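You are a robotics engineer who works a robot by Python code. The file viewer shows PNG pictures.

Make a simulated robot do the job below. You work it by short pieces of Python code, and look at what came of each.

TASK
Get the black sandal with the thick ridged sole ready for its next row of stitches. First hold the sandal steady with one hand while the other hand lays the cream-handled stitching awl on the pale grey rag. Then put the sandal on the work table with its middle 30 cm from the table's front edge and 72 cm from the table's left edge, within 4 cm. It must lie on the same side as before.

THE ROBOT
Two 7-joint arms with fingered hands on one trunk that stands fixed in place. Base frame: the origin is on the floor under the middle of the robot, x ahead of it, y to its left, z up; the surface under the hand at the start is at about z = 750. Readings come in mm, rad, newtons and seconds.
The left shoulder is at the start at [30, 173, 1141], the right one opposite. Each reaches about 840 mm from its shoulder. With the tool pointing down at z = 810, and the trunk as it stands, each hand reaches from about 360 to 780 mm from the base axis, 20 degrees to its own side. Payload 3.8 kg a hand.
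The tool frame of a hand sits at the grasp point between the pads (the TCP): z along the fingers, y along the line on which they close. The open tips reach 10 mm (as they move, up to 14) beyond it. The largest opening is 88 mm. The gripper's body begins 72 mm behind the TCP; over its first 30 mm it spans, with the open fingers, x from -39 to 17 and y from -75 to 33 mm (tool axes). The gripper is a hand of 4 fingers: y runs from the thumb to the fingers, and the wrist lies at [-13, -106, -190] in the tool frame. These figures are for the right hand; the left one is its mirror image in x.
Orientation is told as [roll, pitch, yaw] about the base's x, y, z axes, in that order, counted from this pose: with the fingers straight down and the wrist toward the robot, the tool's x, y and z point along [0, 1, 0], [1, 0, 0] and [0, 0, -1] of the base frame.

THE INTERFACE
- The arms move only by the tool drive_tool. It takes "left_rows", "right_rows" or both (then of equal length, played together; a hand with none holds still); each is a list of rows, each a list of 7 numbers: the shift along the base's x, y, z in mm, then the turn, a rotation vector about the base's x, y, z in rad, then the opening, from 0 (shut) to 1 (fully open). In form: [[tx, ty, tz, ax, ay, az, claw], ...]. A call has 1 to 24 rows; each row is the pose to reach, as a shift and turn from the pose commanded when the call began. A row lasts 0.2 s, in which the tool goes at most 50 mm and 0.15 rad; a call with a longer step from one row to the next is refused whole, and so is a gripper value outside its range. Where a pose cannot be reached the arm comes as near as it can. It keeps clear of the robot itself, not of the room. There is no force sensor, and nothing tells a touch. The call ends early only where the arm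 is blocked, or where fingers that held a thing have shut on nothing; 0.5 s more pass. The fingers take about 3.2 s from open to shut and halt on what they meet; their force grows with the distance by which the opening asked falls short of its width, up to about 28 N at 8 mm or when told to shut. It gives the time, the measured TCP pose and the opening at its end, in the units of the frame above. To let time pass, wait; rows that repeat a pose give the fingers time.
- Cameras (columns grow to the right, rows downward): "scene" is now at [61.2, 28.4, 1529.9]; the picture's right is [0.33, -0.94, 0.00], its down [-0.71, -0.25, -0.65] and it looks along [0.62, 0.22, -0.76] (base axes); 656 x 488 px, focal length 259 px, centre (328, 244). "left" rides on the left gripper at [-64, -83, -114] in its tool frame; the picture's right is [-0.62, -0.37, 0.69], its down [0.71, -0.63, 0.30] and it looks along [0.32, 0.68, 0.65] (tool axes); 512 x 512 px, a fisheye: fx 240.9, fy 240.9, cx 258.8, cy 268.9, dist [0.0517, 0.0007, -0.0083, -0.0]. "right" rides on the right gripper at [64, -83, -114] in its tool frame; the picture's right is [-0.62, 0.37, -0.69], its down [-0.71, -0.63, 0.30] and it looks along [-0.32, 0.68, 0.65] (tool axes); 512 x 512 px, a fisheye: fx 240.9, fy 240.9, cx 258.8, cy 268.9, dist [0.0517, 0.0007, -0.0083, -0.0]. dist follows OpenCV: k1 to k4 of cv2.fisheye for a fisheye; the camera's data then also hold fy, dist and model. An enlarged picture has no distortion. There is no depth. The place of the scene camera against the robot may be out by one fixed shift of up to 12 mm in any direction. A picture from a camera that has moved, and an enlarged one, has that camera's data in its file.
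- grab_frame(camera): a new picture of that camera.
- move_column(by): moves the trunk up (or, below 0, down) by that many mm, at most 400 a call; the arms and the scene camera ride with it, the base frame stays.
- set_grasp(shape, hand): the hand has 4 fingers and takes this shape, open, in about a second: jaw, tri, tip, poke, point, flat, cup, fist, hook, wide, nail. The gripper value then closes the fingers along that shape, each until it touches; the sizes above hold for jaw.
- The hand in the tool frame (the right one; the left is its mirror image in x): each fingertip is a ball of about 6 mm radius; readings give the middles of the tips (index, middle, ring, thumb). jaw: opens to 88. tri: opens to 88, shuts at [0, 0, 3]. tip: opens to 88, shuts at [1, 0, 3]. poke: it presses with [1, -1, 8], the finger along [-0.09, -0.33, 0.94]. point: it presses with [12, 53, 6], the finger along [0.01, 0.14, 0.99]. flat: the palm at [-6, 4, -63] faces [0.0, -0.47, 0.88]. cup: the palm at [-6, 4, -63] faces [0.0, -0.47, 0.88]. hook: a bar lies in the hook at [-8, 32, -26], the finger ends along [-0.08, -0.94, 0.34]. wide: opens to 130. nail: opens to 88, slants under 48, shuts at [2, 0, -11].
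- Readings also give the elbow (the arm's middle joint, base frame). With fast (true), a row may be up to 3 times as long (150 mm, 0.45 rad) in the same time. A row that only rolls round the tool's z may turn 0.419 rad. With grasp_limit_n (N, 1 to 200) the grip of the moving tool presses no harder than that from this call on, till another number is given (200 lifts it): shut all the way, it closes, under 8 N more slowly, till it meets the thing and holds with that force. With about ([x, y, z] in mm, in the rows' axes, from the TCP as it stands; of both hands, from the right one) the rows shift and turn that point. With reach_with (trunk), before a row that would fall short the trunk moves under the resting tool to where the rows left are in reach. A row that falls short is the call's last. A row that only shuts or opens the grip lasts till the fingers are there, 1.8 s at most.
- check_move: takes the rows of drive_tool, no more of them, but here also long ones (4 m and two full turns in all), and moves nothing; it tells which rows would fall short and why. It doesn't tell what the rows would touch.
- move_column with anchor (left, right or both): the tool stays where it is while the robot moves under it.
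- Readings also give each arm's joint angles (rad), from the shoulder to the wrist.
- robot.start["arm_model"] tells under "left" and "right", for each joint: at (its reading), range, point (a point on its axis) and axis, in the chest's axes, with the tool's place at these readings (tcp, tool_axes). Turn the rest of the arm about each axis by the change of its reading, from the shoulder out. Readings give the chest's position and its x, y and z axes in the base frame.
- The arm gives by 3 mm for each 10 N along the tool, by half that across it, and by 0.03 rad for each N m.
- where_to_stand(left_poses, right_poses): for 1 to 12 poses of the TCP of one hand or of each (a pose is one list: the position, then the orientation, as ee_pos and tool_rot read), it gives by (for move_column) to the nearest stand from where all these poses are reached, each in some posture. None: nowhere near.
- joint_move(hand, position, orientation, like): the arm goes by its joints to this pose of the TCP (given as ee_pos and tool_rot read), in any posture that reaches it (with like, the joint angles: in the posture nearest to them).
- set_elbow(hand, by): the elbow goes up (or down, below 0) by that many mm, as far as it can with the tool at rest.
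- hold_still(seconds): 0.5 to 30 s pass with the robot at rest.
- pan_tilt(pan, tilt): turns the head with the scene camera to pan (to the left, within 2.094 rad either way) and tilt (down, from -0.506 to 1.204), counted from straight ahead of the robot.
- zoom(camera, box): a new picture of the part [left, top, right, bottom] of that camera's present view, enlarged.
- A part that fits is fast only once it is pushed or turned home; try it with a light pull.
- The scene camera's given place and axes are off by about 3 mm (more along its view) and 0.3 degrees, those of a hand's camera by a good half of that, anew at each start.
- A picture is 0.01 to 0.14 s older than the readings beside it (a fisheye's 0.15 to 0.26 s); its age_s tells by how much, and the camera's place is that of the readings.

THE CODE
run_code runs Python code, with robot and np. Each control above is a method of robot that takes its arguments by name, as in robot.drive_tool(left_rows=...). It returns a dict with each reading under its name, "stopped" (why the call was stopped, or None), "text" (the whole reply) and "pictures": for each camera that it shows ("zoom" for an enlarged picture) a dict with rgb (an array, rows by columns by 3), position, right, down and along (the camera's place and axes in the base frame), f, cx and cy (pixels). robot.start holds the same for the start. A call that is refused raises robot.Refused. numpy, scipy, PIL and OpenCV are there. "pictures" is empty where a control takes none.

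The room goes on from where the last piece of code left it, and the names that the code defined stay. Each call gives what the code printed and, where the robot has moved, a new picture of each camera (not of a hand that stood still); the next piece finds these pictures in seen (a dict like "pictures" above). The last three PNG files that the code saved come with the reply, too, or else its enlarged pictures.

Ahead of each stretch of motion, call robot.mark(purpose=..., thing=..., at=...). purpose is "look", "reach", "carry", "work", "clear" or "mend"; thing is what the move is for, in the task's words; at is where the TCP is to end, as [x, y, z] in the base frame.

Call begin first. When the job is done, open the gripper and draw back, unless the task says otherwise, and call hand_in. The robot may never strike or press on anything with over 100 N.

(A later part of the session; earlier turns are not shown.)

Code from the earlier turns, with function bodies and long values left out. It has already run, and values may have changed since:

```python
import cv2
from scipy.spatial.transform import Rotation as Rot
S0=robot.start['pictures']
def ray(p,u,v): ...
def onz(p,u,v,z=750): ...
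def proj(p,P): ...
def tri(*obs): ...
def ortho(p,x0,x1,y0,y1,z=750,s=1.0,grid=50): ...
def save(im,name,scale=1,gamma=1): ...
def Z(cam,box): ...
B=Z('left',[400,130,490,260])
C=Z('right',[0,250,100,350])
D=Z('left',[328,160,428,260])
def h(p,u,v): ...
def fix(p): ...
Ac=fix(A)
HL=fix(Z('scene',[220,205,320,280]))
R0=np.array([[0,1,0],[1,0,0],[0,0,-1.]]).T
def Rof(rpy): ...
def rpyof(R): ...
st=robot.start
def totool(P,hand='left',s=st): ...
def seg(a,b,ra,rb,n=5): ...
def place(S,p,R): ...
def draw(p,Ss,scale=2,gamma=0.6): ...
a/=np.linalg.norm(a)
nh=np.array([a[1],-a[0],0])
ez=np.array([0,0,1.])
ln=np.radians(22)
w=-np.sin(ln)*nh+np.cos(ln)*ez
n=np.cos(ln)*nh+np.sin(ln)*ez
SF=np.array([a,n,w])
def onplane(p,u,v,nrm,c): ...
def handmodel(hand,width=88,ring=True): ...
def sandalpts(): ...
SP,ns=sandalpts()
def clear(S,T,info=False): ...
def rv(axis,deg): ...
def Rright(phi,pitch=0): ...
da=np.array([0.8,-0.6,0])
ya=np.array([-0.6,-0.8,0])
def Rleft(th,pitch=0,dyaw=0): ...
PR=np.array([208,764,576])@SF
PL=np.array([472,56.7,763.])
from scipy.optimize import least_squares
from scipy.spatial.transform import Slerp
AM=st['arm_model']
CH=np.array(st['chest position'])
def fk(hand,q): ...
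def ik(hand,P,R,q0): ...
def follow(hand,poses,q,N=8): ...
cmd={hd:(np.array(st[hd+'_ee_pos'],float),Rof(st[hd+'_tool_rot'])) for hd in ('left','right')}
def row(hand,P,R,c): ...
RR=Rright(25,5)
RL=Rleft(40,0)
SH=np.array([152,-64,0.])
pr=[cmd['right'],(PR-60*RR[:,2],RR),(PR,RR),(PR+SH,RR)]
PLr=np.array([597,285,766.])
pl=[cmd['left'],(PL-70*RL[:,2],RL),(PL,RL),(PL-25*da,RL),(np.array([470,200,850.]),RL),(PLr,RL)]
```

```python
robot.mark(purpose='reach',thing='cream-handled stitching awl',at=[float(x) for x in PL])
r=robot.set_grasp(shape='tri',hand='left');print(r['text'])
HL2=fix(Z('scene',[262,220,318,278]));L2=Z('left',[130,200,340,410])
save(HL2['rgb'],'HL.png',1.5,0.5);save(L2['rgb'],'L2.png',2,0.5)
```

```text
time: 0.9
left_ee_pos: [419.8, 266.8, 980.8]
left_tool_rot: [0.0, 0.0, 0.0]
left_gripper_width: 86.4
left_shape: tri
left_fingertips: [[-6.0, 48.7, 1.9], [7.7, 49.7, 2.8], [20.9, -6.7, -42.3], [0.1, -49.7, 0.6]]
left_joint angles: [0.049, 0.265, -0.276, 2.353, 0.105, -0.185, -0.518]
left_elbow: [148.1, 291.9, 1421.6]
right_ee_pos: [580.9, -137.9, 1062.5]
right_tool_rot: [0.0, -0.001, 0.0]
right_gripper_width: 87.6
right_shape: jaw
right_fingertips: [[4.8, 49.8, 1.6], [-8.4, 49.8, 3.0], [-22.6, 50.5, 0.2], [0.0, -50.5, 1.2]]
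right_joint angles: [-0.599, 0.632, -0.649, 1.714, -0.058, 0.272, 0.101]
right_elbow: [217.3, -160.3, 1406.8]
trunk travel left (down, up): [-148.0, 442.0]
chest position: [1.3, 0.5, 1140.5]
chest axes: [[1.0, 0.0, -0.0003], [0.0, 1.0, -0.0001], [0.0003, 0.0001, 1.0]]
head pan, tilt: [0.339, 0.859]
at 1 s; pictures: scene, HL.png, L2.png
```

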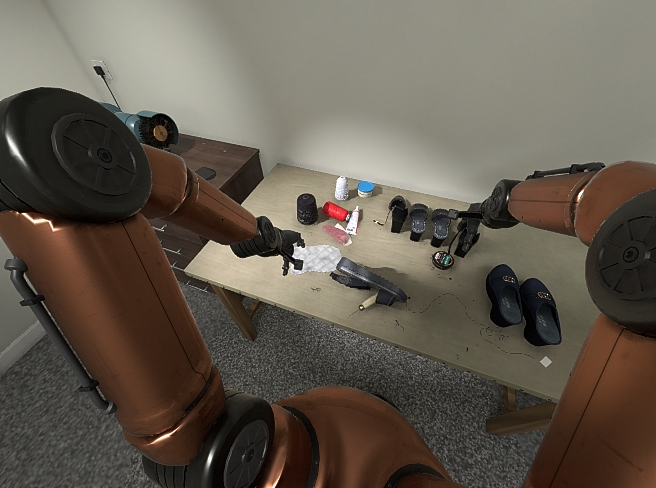

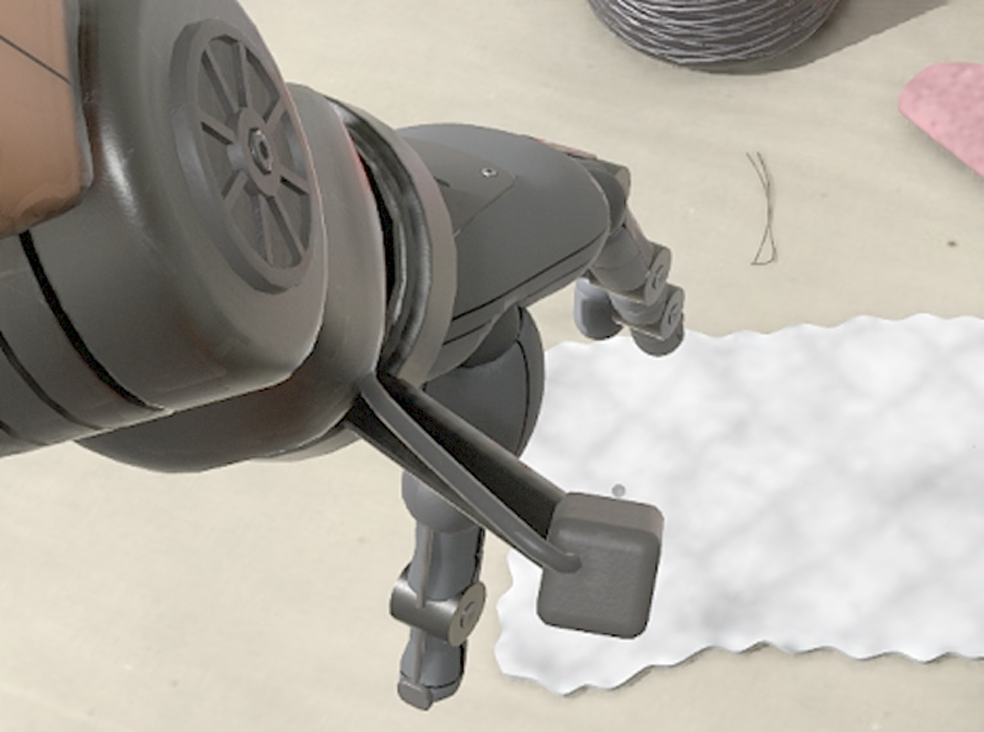

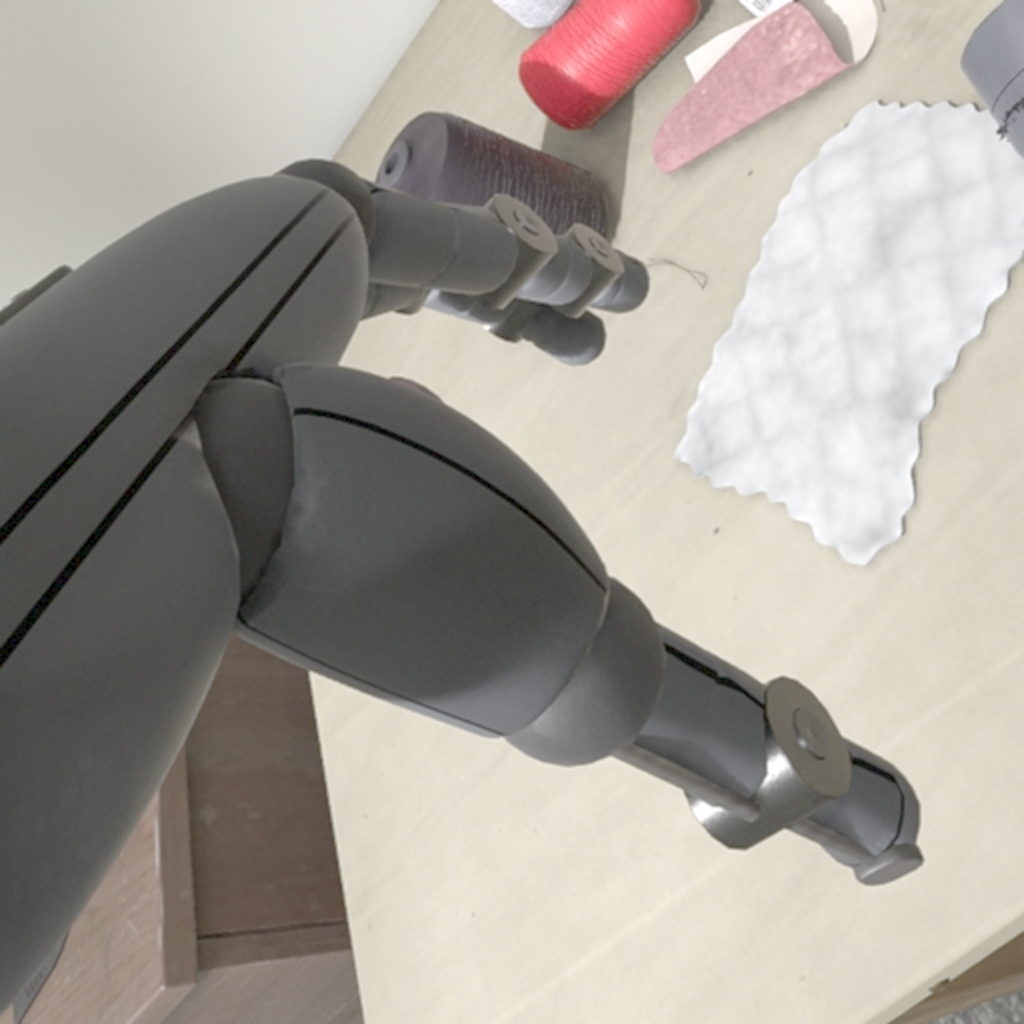

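```python
def handmodel(hand,width=88,ring=True):
    g=width/2+6
    S=[]
    S+=seg([0,-g,2],[0,-g*0.7-7,-13],6,8,4)+seg([0,-g*0.7-7,-13],[0,-g*0.3-17,-40],8,9,4)+seg([0,-g*0.3-17,-40],[0,-12,-68],10,15,4)
    for x,xm in [(5,9),(-9,-9),(-23,-27)]:
        if x==-23 and not ring:
            S+=seg([xm,22,-60],[xm,20,-30],9,8,3)+seg([xm,20,-30],[-22,2,-28],8,7,3)
        else:
            S+=seg([x,g,3],[(x+xm)/2,g*0.6+19,-28],6,8,5)+seg([(x+xm)/2,g*0.6+19,-28],[xm,24,-60],8,10,4)
    for x in (2,-11,-23):
        S+=seg([x,17,-68],[x*0.7-4,-40,-105],15,20,5)
    S+=seg([-13,-60,-129],[-13,-106,-190],37,48,4)
    S+=seg([20,-75,-130],[66,-88,-120],9,9,3)+[[67,-90,-121,15]]
    S=np.array(S,float)
    if hand=='left': S[:,0]*=-1
    return S
from math import comb
def bez(ctrl,t):
    k=len(ctrl)-1;return sum(comb(k,i)*t**i*(1-t)**(k-i)*np.array(c,float) for i,c in enumerate(ctrl))
def ease(t,k=0.6): return (1-k)*t+k*(3*t*t-2*t**3)
def path(hand,ctrl,R1,c0,c1,N,rend=1.0,rstart=0.0,start=None,k=0.6):
    p0,r0=start or cmd[hand];ctrl=[p0]+list(ctrl)
    ts=np.linspace(0,1,200);pts=np.array([bez(ctrl,t) for t in ts]);L=np.r_[0,np.cumsum(np.linalg.norm(np.diff(pts,axis=0),axis=1))]
    sl=Slerp([0,1],Rot.from_matrix([r0,R1]));out=[]
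    for i in range(1,N+1):
        u=i/N;t=np.interp(ease(u,k)*L[-1],L,ts) if L[-1]>1e-6 else u
        out.append((bez(ctrl,t),sl(float(np.clip(ease(np.clip((u-rstart)/(rend-rstart),0,1),0.4),0,1))).as_matrix(),c0+(c1-c0)*min(1,u*1.3)))
    return out
def rows(hand,ps): return [row(hand,*p) for p in ps]
def drive(left=None,right=None,**kw):
    global last
    if left: kw['left_rows']=rows('left',left)
    if right: kw['right_rows']=rows('right',right)
    last=robot.drive_tool(**kw)
    for hd,ps in (('left',left),('right',right)):
        if ps:
            cmd[hd]=(np.array(ps[-1][0]),ps[-1][1])
            print(hd,'cmd',cmd[hd][0].round(1),rpyof(cmd[hd][1]).round(3),'is',last[hd+'_ee_pos'],last[hd+'_tool_rot'],'w',last[hd+'_gripper_width'],'tips',np.array(last[hd+'_fingertips']).tolist(),'elbow',last[hd+'_elbow'])
    print('stopped',last['stopped'],'t',last['time'],'chest',last['chest position'])
    if last['stopped']: print(last['text'])
    return last
RR=Rright(25,5);PR=np.array([206,765.3,575])@SF
for th in (25,30,35,40):
    for pl_ in (0,-5):
        HLm=place(handmodel('left',42,False),PL,Rleft(th,pl_));HRm=place(handmodel('right',35),PR,RR)
        print(th,pl_,clear(HRm,HLm,1),clear(HLm,SP,1),(HLm[:,2]-HLm[:,3]).min().round(1),HLm[-1].round(0))
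RL=Rleft(35,0)
preR=PR-55*RR[:,2];preL=PL-85*RL[:,2]
pR=path('right',[preR-90*RR[:,2],preR],RR,1,0.68,20)
pLf=path('left',[preL-70*RL[:,2],preL],RL,1,0.5,20)
print([clear(place(handmodel('right',b[2]*88),b[0],b[1]),place(handmodel('left',c[2]*88,False),c[0],c[1])) for b,c in zip(pR,pLf)])
print([clear(SP,place(handmodel('left',c[2]*88,False),c[0],c[1])) for c in pLf])
print([clear(SP,place(handmodel('right',60),PR-d*RR[:,2],RR)) for d in range(55,-1,-5)])
print(np.max([Rot.from_matrix(b[1]@c[1].T).magnitude() for b,c in zip(pLf[1:],pLf[:-1])]))
print(robot.check_move(left_rows=rows('left',pLf),right_rows=rows('right',pR))['text'])
```

```text
25 0 (np.float64(18.0), 8, 47) (np.float64(-3.4), 32, 4108) 752.2 [437. 196. 844.  15.]
25 -5 (np.float64(17.2), 8, 46) (np.float64(-5.4), 32, 4107) 752.8 [441. 201. 836.  15.]
30 0 (np.float64(25.0), 8, 47) (np.float64(-1.1), 32, 4107) 751.9 [431. 200. 834.  15.]
30 -5 (np.float64(23.3), 8, 46) (np.float64(-2.0), 32, 4107) 752.9 [435. 205. 826.  15.]
35 0 (np.float64(28.9), 2, 35) (np.float64(2.0), 32, 4107) 751.7 [427. 203. 824.  15.]
35 -5 (np.float64(27.8), 1, 35) (np.float64(1.5), 32, 4107) 753.0 [430. 207. 816.  15.]
40 0 (np.float64(31.3), 2, 35) (np.float64(5.4), 32, 4107) 751.5 [423. 206. 813.  15.]
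40 -5 (np.float64(30.3), 2, 35) (np.float64(5.0), 32, 4107) 753.1 [425. 209. 805.  15.]
[294.8, 293.0, 290.1, 277.6, 258.0, 237.4, 216.1, 194.8, 173.9, 153.9, 135.1, 115.4, 97.2, 81.7, 69.1, 59.5, 52.6, 46.5, 42.4, 39.9]
[195.7, 189.9, 182.8, 174.7, 166.3, 158.3, 150.9, 143.7, 136.3, 129.3, 122.4, 115.8, 109.2, 98.0, 87.9, 78.8, 70.9, 64.6, 59.7, 54.2]
[17.4, 15.6, 14.7, 14.3, 12.0, 10.0, 8.2, 6.4, 4.6, 3.1, 2.6, 1.2]
0.13539315606422597
every row is in reach
left fingertips at the last pose, as now bent (base frame): [[400.0, 48.0, 828.0], [409.0, 40.0, 835.0], [432.0, 95.0, 880.0], [464.0, 125.0, 832.0]]
right fingertips at the last pose, as now bent (base frame): [[560.0, 15.0, 882.0], [559.0, 2.0, 875.0], [555.0, -11.0, 872.0], [469.0, 39.0, 852.0]]
at 1 s; pictures: scene
```

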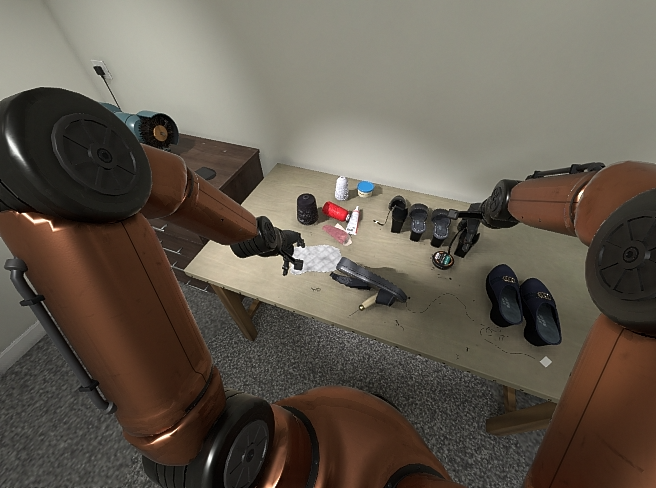

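```python
RL=Rleft(38,0);preL=PL-75*RL[:,2]
for s in (202,204,206):
  for wd in (52,60,35):
    P=np.array([s,765.3,575])@SF;Hm=place(handmodel('right',wd),P,RR);c=clear(Hm,SP,1);c2=clear(Hm,SP[ns:],1)
    print(s,wd,c,(SF@Hm[c[1],:3]).round(1),(SF@SP[c[2],:3]).round(1),'| straps',c2,(SF@Hm[c2[1],:3]).round(1),(SF@SP[ns+c2[2],:3]).round(1))
for dl in (100,75,50,25,0):
    print(dl,[clear(place(handmodel('left',44,False),PL-dl*RL[:,2],RL),place(handmodel('right',60),PR-d*RR[:,2],RR),1) for d in (55,25,0)])
```

```text
202 52 (np.float64(-1.0), 5, 1430) [192.7 738.7 597.3] [193.  745.9 596.2] | straps (np.float64(4.6), 5, 271) [192.7 738.7 597.3] [180.  738.2 594.8]
202 60 (np.float64(1.2), 5, 1430) [192.7 736.4 597.5] [193.  745.9 596.2] | straps (np.float64(4.8), 5, 271) [192.7 736.4 597.5] [180.  738.2 594.8]
202 35 (np.float64(-5.8), 5, 1430) [192.7 743.5 596.9] [193.  745.9 596.2] | straps (np.float64(5.6), 5, 271) [192.7 743.5 596.9] [180.  738.2 594.8]
204 52 (np.float64(-0.8), 5, 1430) [194.7 738.7 597.3] [193.  745.9 596.2] | straps (np.float64(6.6), 5, 271) [194.7 738.7 597.3] [180.  738.2 594.8]
204 60 (np.float64(1.4), 5, 1430) [194.7 736.4 597.5] [193.  745.9 596.2] | straps (np.float64(6.6), 6, 271) [190.9 738.6 605.5] [180.  738.2 594.8]
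204 35 (np.float64(-5.3), 5, 1430) [194.7 743.5 596.9] [193.  745.9 596.2] | straps (np.float64(7.0), 6, 270) [190.9 744.  605.1] [180. 749. 595.]
206 52 (np.float64(-1.1), 5, 1488) [196.7 738.7 597.3] [197.  745.6 595.1] | straps (np.float64(8.1), 6, 271) [192.9 740.3 605.4] [180.  738.2 594.8]
206 60 (np.float64(1.2), 5, 1488) [196.7 736.4 597.5] [197.  745.6 595.1] | straps (np.float64(8.1), 6, 271) [192.9 738.6 605.5] [180.  738.2 594.8]
206 35 (np.float64(-5.6), 3, 1544) [200.5 743.  588.8] [201.  745.3 589. ] | straps (np.float64(8.4), 6, 270) [192.9 744.  605.1] [180. 749. 595.]
100 [(np.float64(36.0), 47, 61), (np.float64(10.5), 47, 61), (np.float64(-2.9), 47, 61)]
75 [(np.float64(48.6), 32, 2), (np.float64(22.1), 47, 61), (np.float64(-0.2), 47, 61)]
50 [(np.float64(35.6), 32, 0), (np.float64(37.4), 48, 61), (np.float64(12.7), 48, 61)]
25 [(np.float64(32.1), 32, 0), (np.float64(26.7), 34, 0), (np.float64(24.4), 51, 61)]
0 [(np.float64(28.8), 46, 0), (np.float64(24.7), 34, 0), (np.float64(19.2), 35, 0)]
at 1 s; pictures: none, as the robot has not moved
```

```python
def awlmodel():
    tip=np.array([411.4,102.2,756.5]);d=np.array([0.797,-0.598,0.08])
    return np.array([list(tip+d*t)+[r] for t,r in [(0,1),(12,1),(24,1),(36,1),(48,3),(57,10.5),(66,12),(76,13.5),(86,15),(96,16),(108,16),(118,15.5),(129,14)]])
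AW=awlmodel()
save(draw(B,[(AW,(255,0,0))]),'m2.png');save(draw(Ac,[(AW,(255,0,0))]),'m1.png')
def local(S,p,R): return np.c_[(S[:,:3]-p)@R,S[:,3]]
RL=Rleft(38,0);RL2=Rleft(38,0,15)
preL=PL+np.array([-22,62,52.])
for phi,pt in [(25,5),(30,3),(33,5)]:
    RR=Rright(phi,pt);PR=np.array([207,765.3,575.5])@SF;HRm=place(handmodel('right',35),PR,RR)
    print(phi,pt,'cam',HRm[-1].round(0),'strap',clear(HRm,SP[ns:]))
    pin=path('left',[PL-40*RL[:,2]+[0,0,15],PL-20*RL[:,2]+[0,0,10],PL],RL,0.5,0.5,10,start=(preL,RL))
    pin=[(preL,RL,0.5)]+pin
    for nm,T in (('hand',HRm),('sandal',SP),('awl',AW)): print(' in',nm,[clear(place(handmodel('left',44,False),c[0],c[1]),T) for c in pin])
    AWl=local(AW,PL,RL)
    pout=path('left',[PL-65*da+[0,0,8],[395,150,790],[430,300,880],PLr+[0,0,80],PLr+[0,0,15]],RL2,0,0,22,rstart=0.3,start=(PL,RL))
    print(' out hand',[clear(place(handmodel('left',27,False),c[0],c[1]),HRm) for c in pout])
    print(' out sandal',[clear(place(handmodel('left',27,False),c[0],c[1]),SP) for c in pout])
    print(' out awl-sandal',[clear(place(AWl,c[0],c[1]),SP) for c in pout])
print(np.array([c[0] for c in pout]).round(0))
```

```text
25 5 cam [417.  92. 926.  15.] strap 9.5
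 in hand [21.3, 19.4, 17.8, 15.4, 15.7, 17.7, 22.9, 23.1, 26.0, 29.5, 30.5]
 in sandal [33.5, 33.0, 32.3, 31.2, 30.0, 24.1, 17.9, 14.4, 12.0, 6.9, 4.0]
 in awl [45.1, 42.7, 38.5, 33.8, 28.9, 24.1, 18.6, 13.7, 10.2, 8.2, 7.2]
 out hand [32.4, 34.3, 38.8, 45.3, 47.5, 50.6, 53.7, 60.1, 70.1, 82.4, 96.9, 112.9, 129.5, 145.6, 160.8, 174.8, 187.5, 198.5, 202.9, 204.0, 204.4, 204.4]
 out sandal [12.1, 22.7, 35.2, 47.9, 61.4, 62.4, 63.3, 65.2, 67.3, 69.0, 69.0, 67.0, 65.2, 66.6, 69.9, 71.9, 72.4, 72.4, 72.5, 70.3, 67.0, 64.4]
 out awl-sandal [-2.3, -0.4, 4.8, 12.2, 25.7, 29.0, 25.3, 20.6, 17.0, 18.8, 24.8, 32.0, 41.5, 50.5, 58.2, 64.6, 68.9, 72.4, 75.7, 78.3, 80.3, 81.6]
30 3 cam [409.  82. 922.  15.] strap 6.5
 in hand [25.5, 22.7, 19.6, 18.1, 18.1, 21.5, 26.5, 29.8, 30.0, 29.5, 30.0]
 in sandal [33.5, 33.0, 32.3, 31.2, 30.0, 24.1, 17.9, 14.4, 12.0, 6.9, 4.0]
 in awl [45.1, 42.7, 38.5, 33.8, 28.9, 24.1, 18.6, 13.7, 10.2, 8.2, 7.2]
 out hand [36.1, 42.3, 46.4, 46.7, 48.3, 50.9, 56.0, 64.8, 76.7, 90.6, 106.5, 123.4, 140.6, 157.2, 172.6, 186.8, 198.2, 201.0, 202.8, 203.9, 204.2, 204.3]
 out sandal [12.1, 22.7, 35.2, 47.9, 61.4, 62.4, 63.3, 65.2, 67.3, 69.0, 69.0, 67.0, 65.2, 66.6, 69.9, 71.9, 72.4, 72.4, 72.5, 70.3, 67.0, 64.4]
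 out awl-sandal [-2.3, -0.4, 4.8, 12.2, 25.7, 29.0, 25.3, 20.6, 17.0, 18.8, 24.8, 32.0, 41.5, 50.5, 58.2, 64.6, 68.9, 72.4, 75.7, 78.3, 80.3, 81.6]
33 5 cam [411.  74. 926.  15.] strap 5.5
 in hand [33.8, 30.7, 27.1, 24.5, 24.8, 26.9, 32.2, 30.9, 30.4, 29.9, 30.3]
 in sandal [33.5, 33.0, 32.3, 31.2, 30.0, 24.1, 17.9, 14.4, 12.0, 6.9, 4.0]
 in awl [45.1, 42.7, 38.5, 33.8, 28.9, 24.1, 18.6, 13.7, 10.2, 8.2, 7.2]
 out hand [36.6, 45.0, 53.0, 54.1, 56.1, 58.8, 64.7, 73.9, 85.8, 99.5, 115.1, 131.6, 148.5, 164.8, 179.9, 193.5, 197.8, 200.7, 202.6, 203.7, 204.1, 204.2]
 out sandal [12.1, 22.7, 35.2, 47.9, 61.4, 62.4, 63.3, 65.2, 67.3, 69.0, 69.0, 67.0, 65.2, 66.6, 69.9, 71.9, 72.4, 72.4, 72.5, 70.3, 67.0, 64.4]
 out awl-sandal [-2.3, -0.4, 4.8, 12.2, 25.7, 29.0, 25.3, 20.6, 17.0, 18.8, 24.8, 32.0, 41.5, 50.5, 58.2, 64.6, 68.9, 72.4, 75.7, 78.3, 80.3, 81.6]
[[466.  62. 764.]
 [458.  69. 766.]
 [449.  79. 769.]
 [441.  91. 773.]
 [434. 105. 778.]
 [429. 122. 785.]
 [428. 140. 793.]
 [429. 160. 801.]
 [434. 179. 810.]
 [443. 198. 818.]
 [454. 216. 825.]
 [468. 233. 831.]
 [484. 247. 834.]
 [502. 260. 836.]
 [521. 269. 835.]
 [539. 276. 832.]
 [556. 281. 826.]
 [571. 284. 819.]
 [583. 285. 809.]
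 [592. 285. 799.]
 [596. 285. 789.]
 [597. 285. 781.]]
at 1 s; pictures: m2.png, m1.png
```

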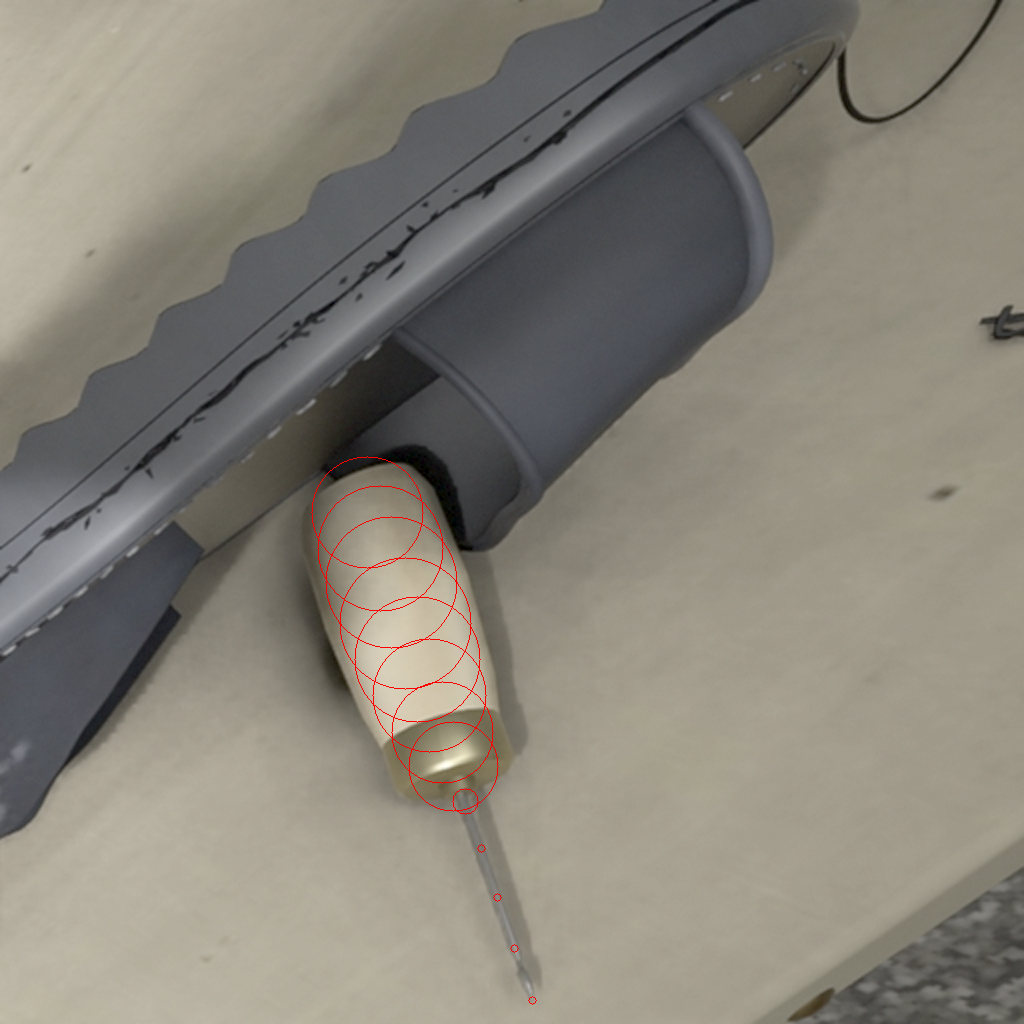

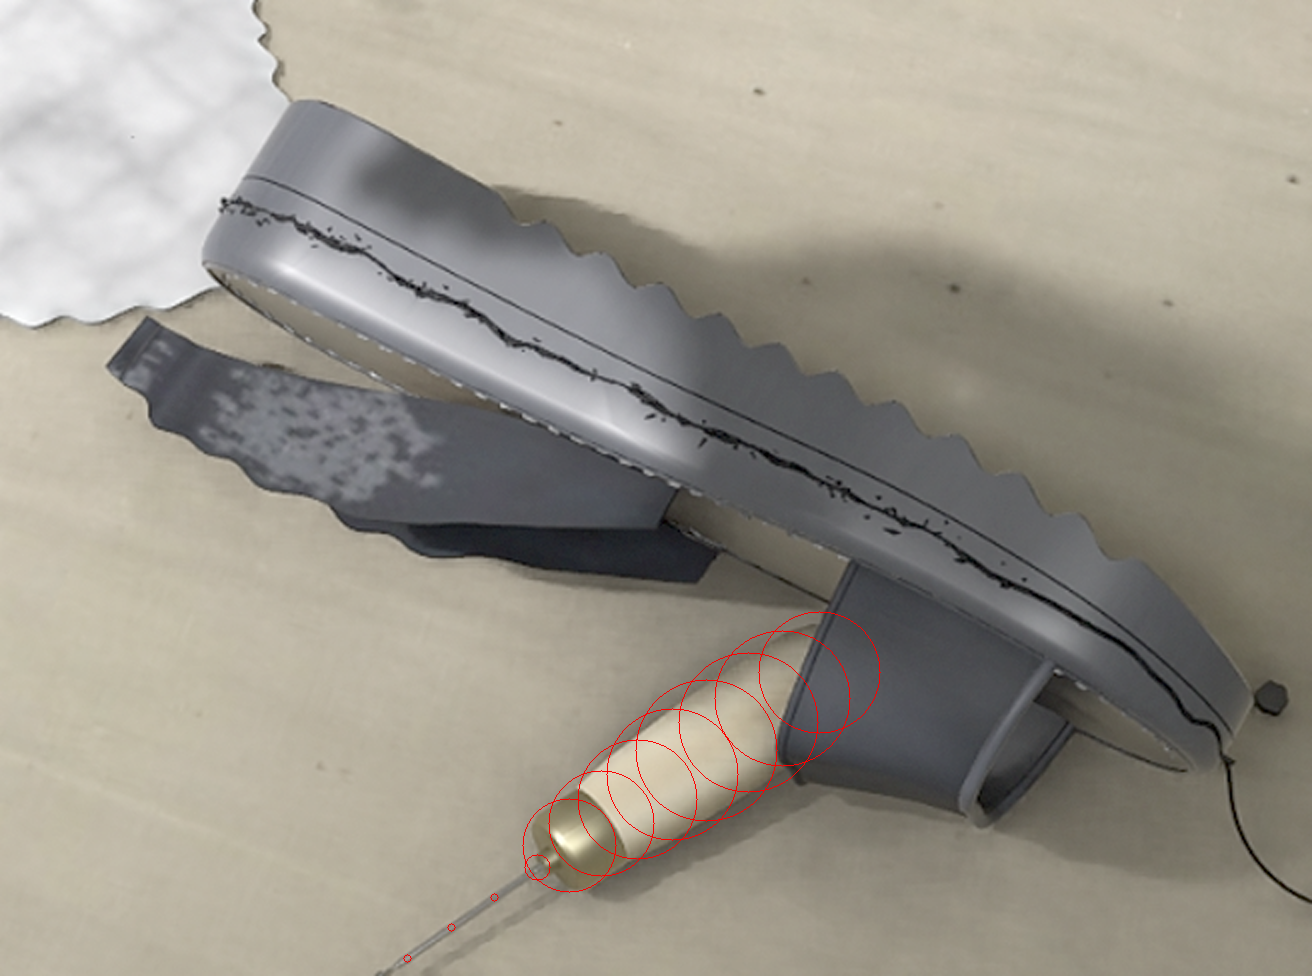

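```python
RR=Rright(31,5);PR=np.array([207,765.3,575.5])@SF;preR=PR-50*RR[:,2]
preL=PL+np.array([-25,72,54.])
pR=path('right',[preR-80*RR[:,2],preR],RR,1,0.7,20)
pLf=path('left',[preL+[0,70,40],preL],RL,1,0.5,20)
c1=[clear(place(handmodel('right',b[2]*88),b[0],b[1]),place(handmodel('left',c[2]*88,False),c[0],c[1])) for b,c in zip(pR,pLf)]
c2=[clear(SP,place(handmodel('left',c[2]*88,False),c[0],c[1])) for c in pLf]
c3=[clear(SP,place(handmodel('right',c[2]*88),c[0],c[1])) for c in pR]
t=robot.check_move(left_rows=rows('left',pLf),right_rows=rows('right',pR))['text']
print(min(c1),min(c2),min(c3),t)
assert min(c1)>30 and min(c2)>25 and min(c3)>8 and t.startswith('every')
robot.mark(purpose='reach',thing='black sandal with the thick ridged sole',at=[float(x) for x in PR])
drive(left=pLf,right=pR)
```

```text
72.5 38.0 15.6 every row is in reach
left fingertips at the last pose, as now bent (base frame): [[415.0, 91.0, 812.0], [423.0, 83.0, 820.0], [444.0, 139.0, 864.0], [478.0, 167.0, 817.0]]
right fingertips at the last pose, as now bent (base frame): [[561.0, 13.0, 876.0], [560.0, 1.0, 869.0], [558.0, -12.0, 864.0], [470.0, 38.0, 846.0]]
left cmd [447.  128.7 817. ] [ 0.663  0.    -2.214] is [449.1, 128.4, 818.0] [0.663, 0.002, -2.22] w 44.3 tips [[-7.2, 28.1, 4.3], [7.7, 28.3, 3.0], [21.4, -5.6, -46.0], [0.1, -28.4, 2.5]] elbow [295.9, 328.6, 1239.6]
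right cmd [513.9  23.  861.3] [ 0.541 -0.297 -0.315] is [515.2, 23.1, 859.1] [0.542, -0.295, -0.312] w 60.2 tips [[4.8, 35.8, 3.1], [-9.3, 36.6, 2.9], [-23.1, 37.1, 0.6], [-0.1, -37.8, 2.0]] elbow [303.4, -64.5, 1276.0]
stopped None t 5.4 chest [1.4, 0.4, 1140.5]
at 5 s; pictures: scene, right, left
```

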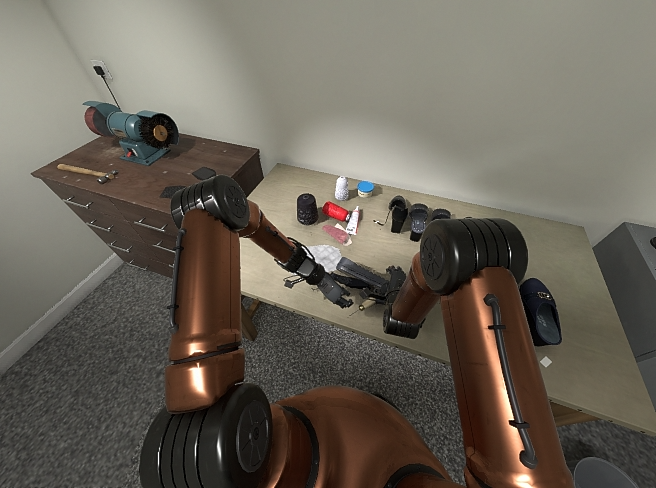

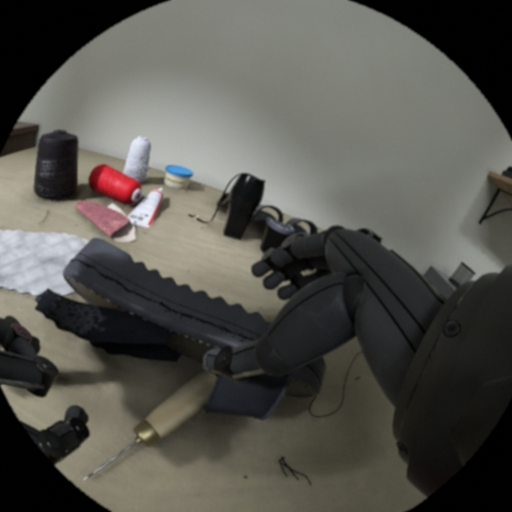

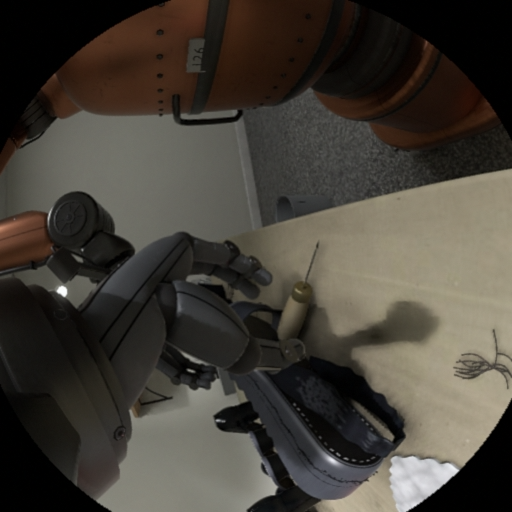

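```python
R1=Z('right',[110,240,310,440]);L1=Z('left',[200,225,420,445]);S1=fix(Z('scene',[300,245,420,335]))
RL_=Rof(last['right_tool_rot'])
tipsR=np.array([[5,24,3,6],[-9,24,3,6],[-23,24,0,6],[0,-24,2,6]],float)
tipsL=np.array([[-7,28,4,6],[7.7,28,3,6],[0,-28,2.5,6]],float)
save(draw(R1,[(place(tipsR,PR,RR),(0,255,0)),(AW,(255,0,0)),(place(tipsL,PL,RL),(0,255,255))],gamma=0.45),'m1.png')
save(draw(L1,[(place(tipsR,PR,RR),(0,255,0)),(AW,(255,0,0)),(place(tipsL,PL,RL),(0,255,255))],gamma=0.45),'m2.png')
save(draw(S1,[(place(tipsR,PR,RR),(0,255,0)),(place(tipsL,PL,RL),(0,255,255))],gamma=0.5),'m3.png')
```

```text
at 5 s; pictures: m1.png, m2.png, m3.png
```

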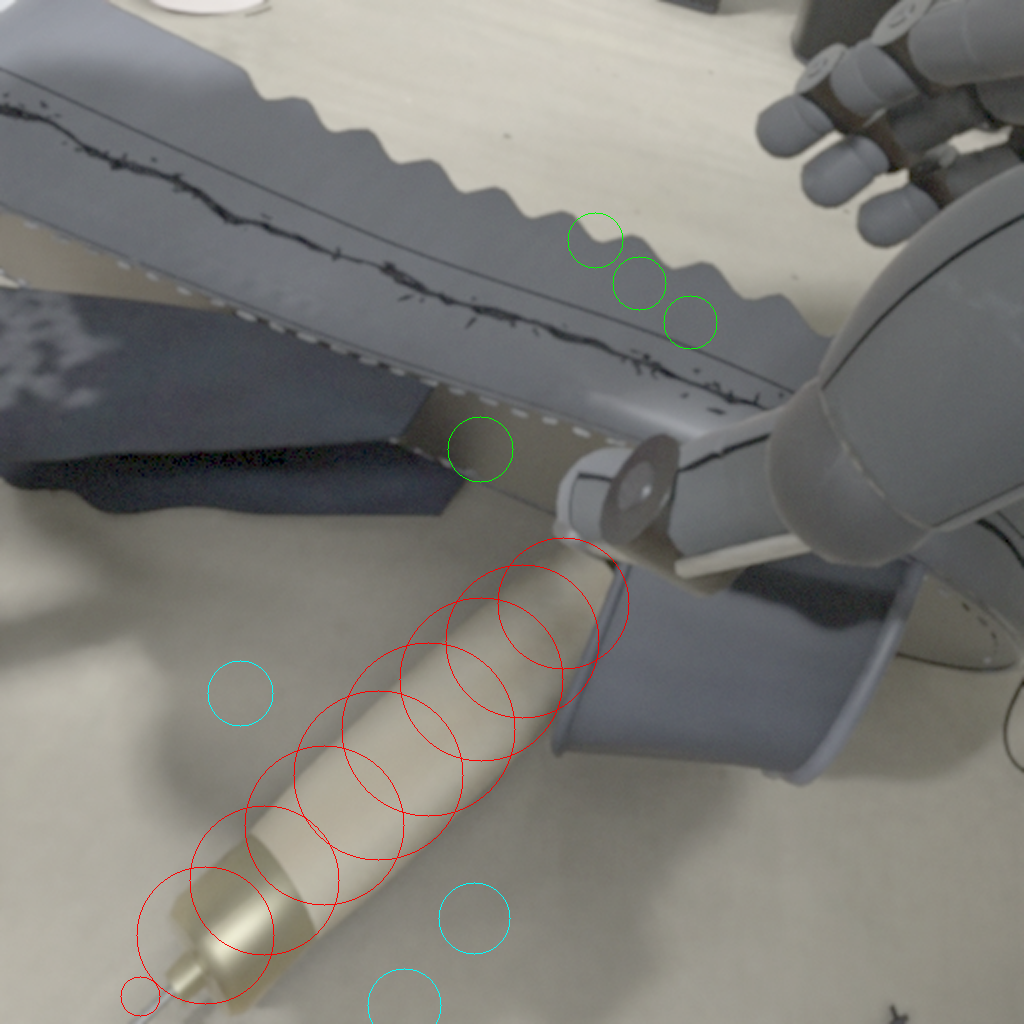

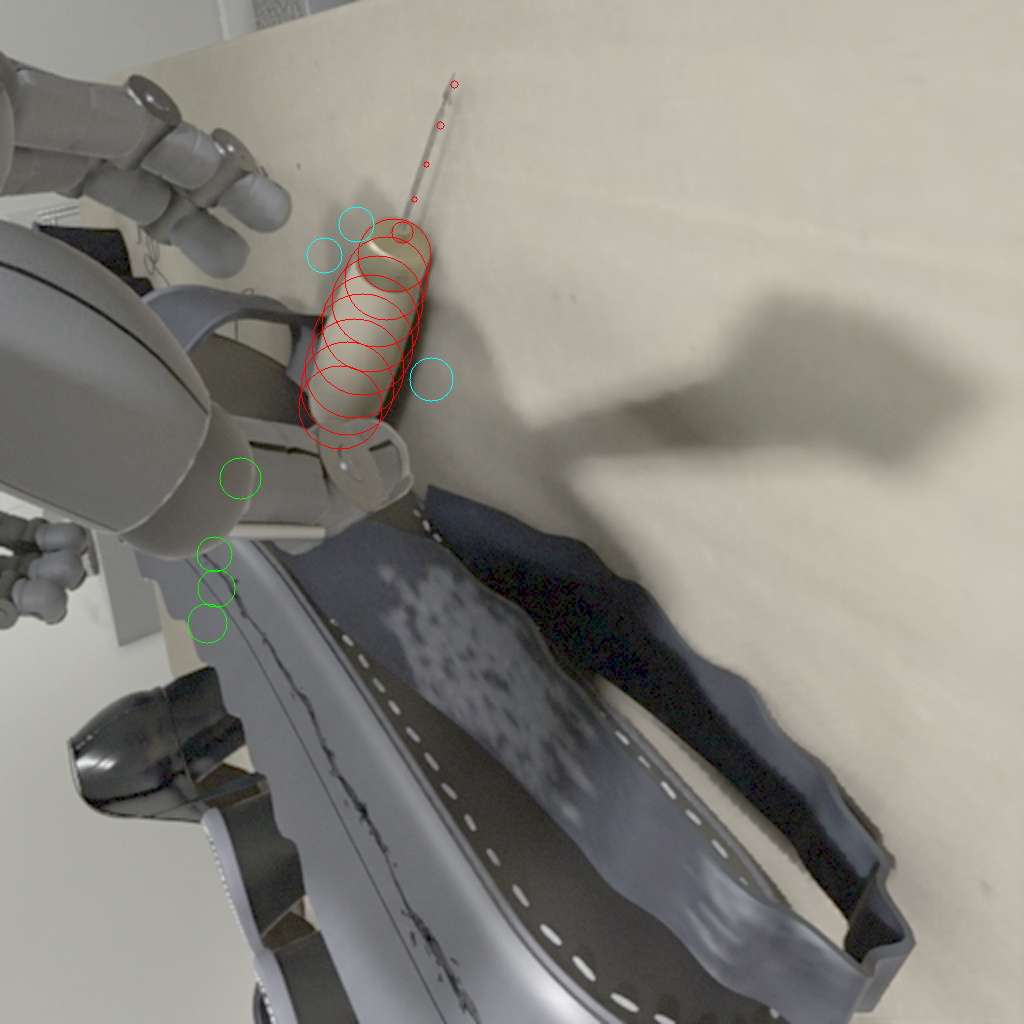

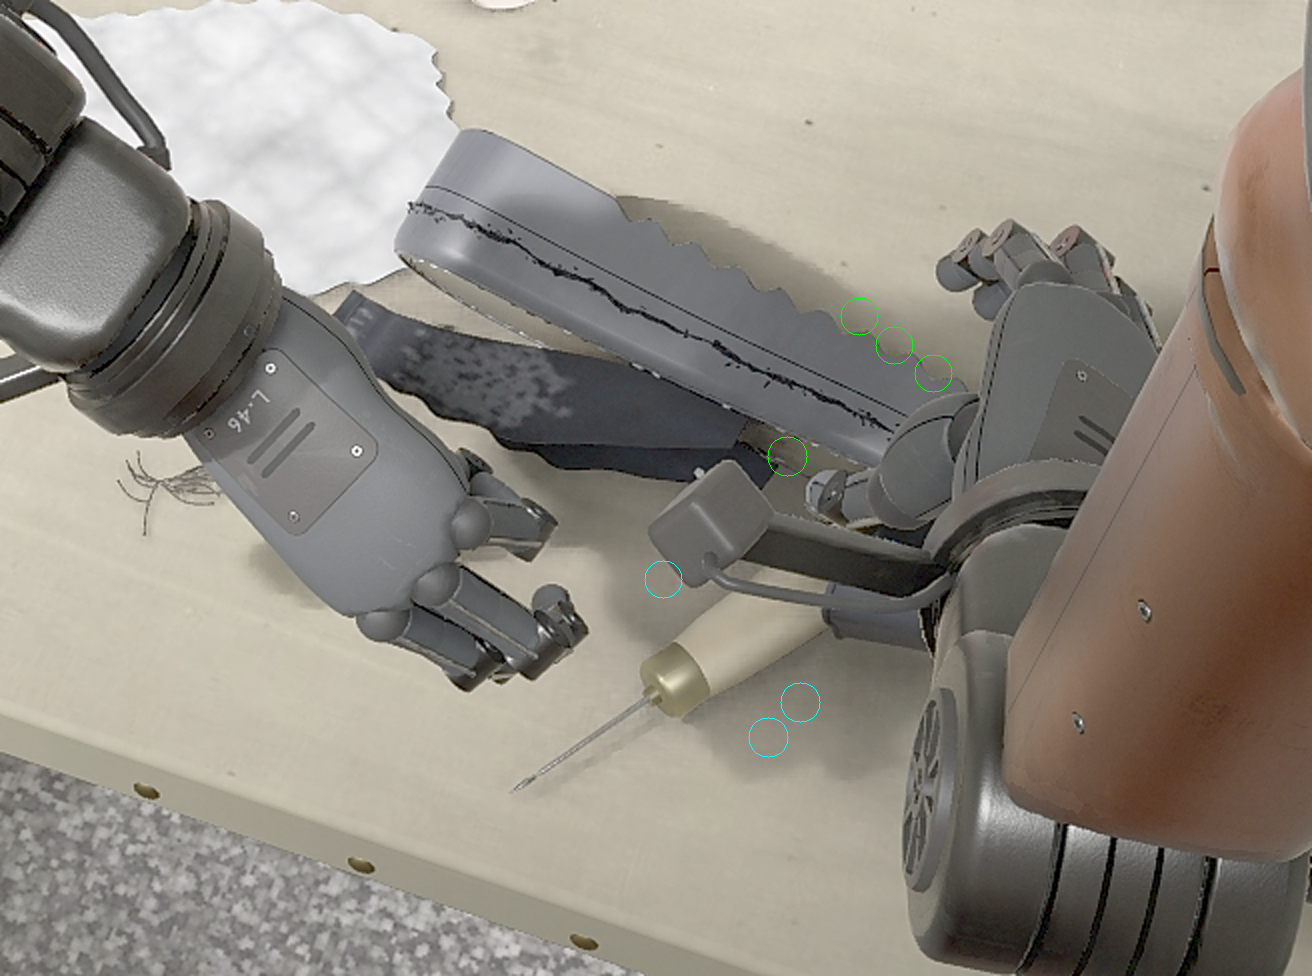

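```python
for nm,o in [('stitch x',[h(R1,337,252),h(C,128,125),h(D,638,274)]),('stitch2',[h(R1,716,410),h(C,312,445),h(B,395,269)]),('heelstrap',[h(R1,395,440),h(C,66,306),h(D,935,245)]),
   ('pk219',[h(R1,563,211),h(C,391,202)]),('pk204',[h(R1,632,236),h(C,419,259)]),('pk189',[h(R1,705,263),h(C,453,318)]),('apex',[h(R1,556,750),h(C,38,585),h(B,538,490)]),
   ('needle root',[h(R1,173,985),h(L1,404,224),h(B,462,793)])]:
    X,res=tri(*o);print(nm,X,res,(SF@X).round(1))
for uv in [(456,392),(487,402),(519,411),(550,421),(581,432)]:
    print([(SF@onplane(*h(R1,*uv),w,ww)).round(1) for ww in (578,582,586)])
for uv in [(372,351),(339,378),(306,408),(274,433),(246,458),(219,479),(190,503)]:
    print('B',[(SF@onplane(*h(B,*uv),w,ww)).round(1) for ww in (578,582,586)])
r=robot.grab_frame(camera='right');print({k:v for k,v in r.items() if k not in('pictures',)})
```

```text
stitch x [537.2  88.6 824.2] [1.2, 1.2, 1.4] [250.9 756.8 583.2]
stitch2 [510.   17.8 839.2] [1.2, 0.8, 1.4] [175.1 758.8 598.5]
heelstrap [509.3  66.6 814. ] [0.9, 0.7, 1.2] [221.3 734.7 581.1]
pk219 [547.8  50.7 840.5] [0.1, 0.1] [218.1 783.1 590.1]
pk204 [542.   37.2 844.4] [0.3, 0.3] [203.5 783.4 594.2]
pk189 [536.6  23.4 847.6] [0.5, 0.5] [188.7 783.8 597.5]
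apex [473.3  28.8 800.2] [2.1, 0.8, 1.6] [174.2 708.7 576.7]
needle root [450.7  70.5 758. ] [1.1, 2.5, 1.7] [206.8 660.9 550.5]
[array([217.3, 747.3, 578. ]), array([216.4, 746.2, 582. ]), array([215.4, 745.1, 586. ])]
[array([211.5, 748.3, 578. ]), array([210.7, 747.2, 582. ]), array([209.9, 746.1, 586. ])]
[array([205.7, 749.6, 578. ]), array([205. , 748.5, 582. ]), array([204.3, 747.3, 586. ])]
[array([199.9, 750.7, 578. ]), array([199.3, 749.5, 582. ]), array([198.8, 748.4, 586. ])]
[array([194. , 751.6, 578. ]), array([193.6, 750.4, 582. ]), array([193.1, 749.2, 586. ])]
B [array([179.9, 753.3, 578. ]), array([181.3, 752.1, 582. ]), array([182.6, 750.9, 586. ])]
B [array([186.4, 752.3, 578. ]), array([187.7, 751.1, 582. ]), array([188.9, 749.9, 586. ])]
B [array([193.3, 750.8, 578. ]), array([194.5, 749.6, 582. ]), array([195.8, 748.4, 586. ])]
B [array([199.8, 750.1, 578. ]), array([201. , 748.9, 582. ]), array([202.1, 747.7, 586. ])]
B [array([206. , 748.8, 578. ]), array([207. , 747.6, 582. ]), array([208.1, 746.5, 586. ])]
B [array([211.7, 748.2, 578. ]), array([212.7, 747. , 582. ]), array([213.7, 745.9, 586. ])]
B [array([218.2, 747.2, 578. ]), array([219.1, 746. , 582. ]), array([220. , 744.9, 586. ])]
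{'stopped': None, 'text': 'taken', 'taken': ''}
at 5 s; pictures: none, as the robot has not moved
```

```python
PR=np.array([205.5,765.2,576.5])@SF
robot.mark(purpose='reach',thing='black sandal with the thick ridged sole',at=[float(x) for x in PR])
pR=path('right',[PR],RR,0.7,0.62,6)
pR=[(p,r_,c) for (p,r_,_),c in zip(pR,[0.7,0.7,0.7,0.7,0.66,0.6])]+[(PR,RR,0.0)]
drive(right=pR)
R2=Z('right',[110,240,330,460]);L2=Z('left',[200,290,420,510]);S2=fix(Z('scene',[300,245,420,335]))
save(R2['rgb'],'m1.png',2,0.45);save(L2['rgb'],'m2.png',2,0.45);save(S2['rgb'],'m3.png',2,0.5)
```

```text
right cmd [532.9  42.3 821.2] [ 0.541 -0.297 -0.315] is [533.7, 40.8, 821.3] [0.542, -0.297, -0.31] w 26.1 tips [[3.6, 21.9, 2.7], [-9.9, 22.1, 3.3], [-22.9, 21.8, 0.7], [0.5, -22.2, 3.0]] elbow [314.3, -49.4, 1234.6]
stopped None t 8.3 chest [1.5, 0.6, 1140.3]
at 8 s; pictures: scene, right, m1.png, m2.png, m3.png
```

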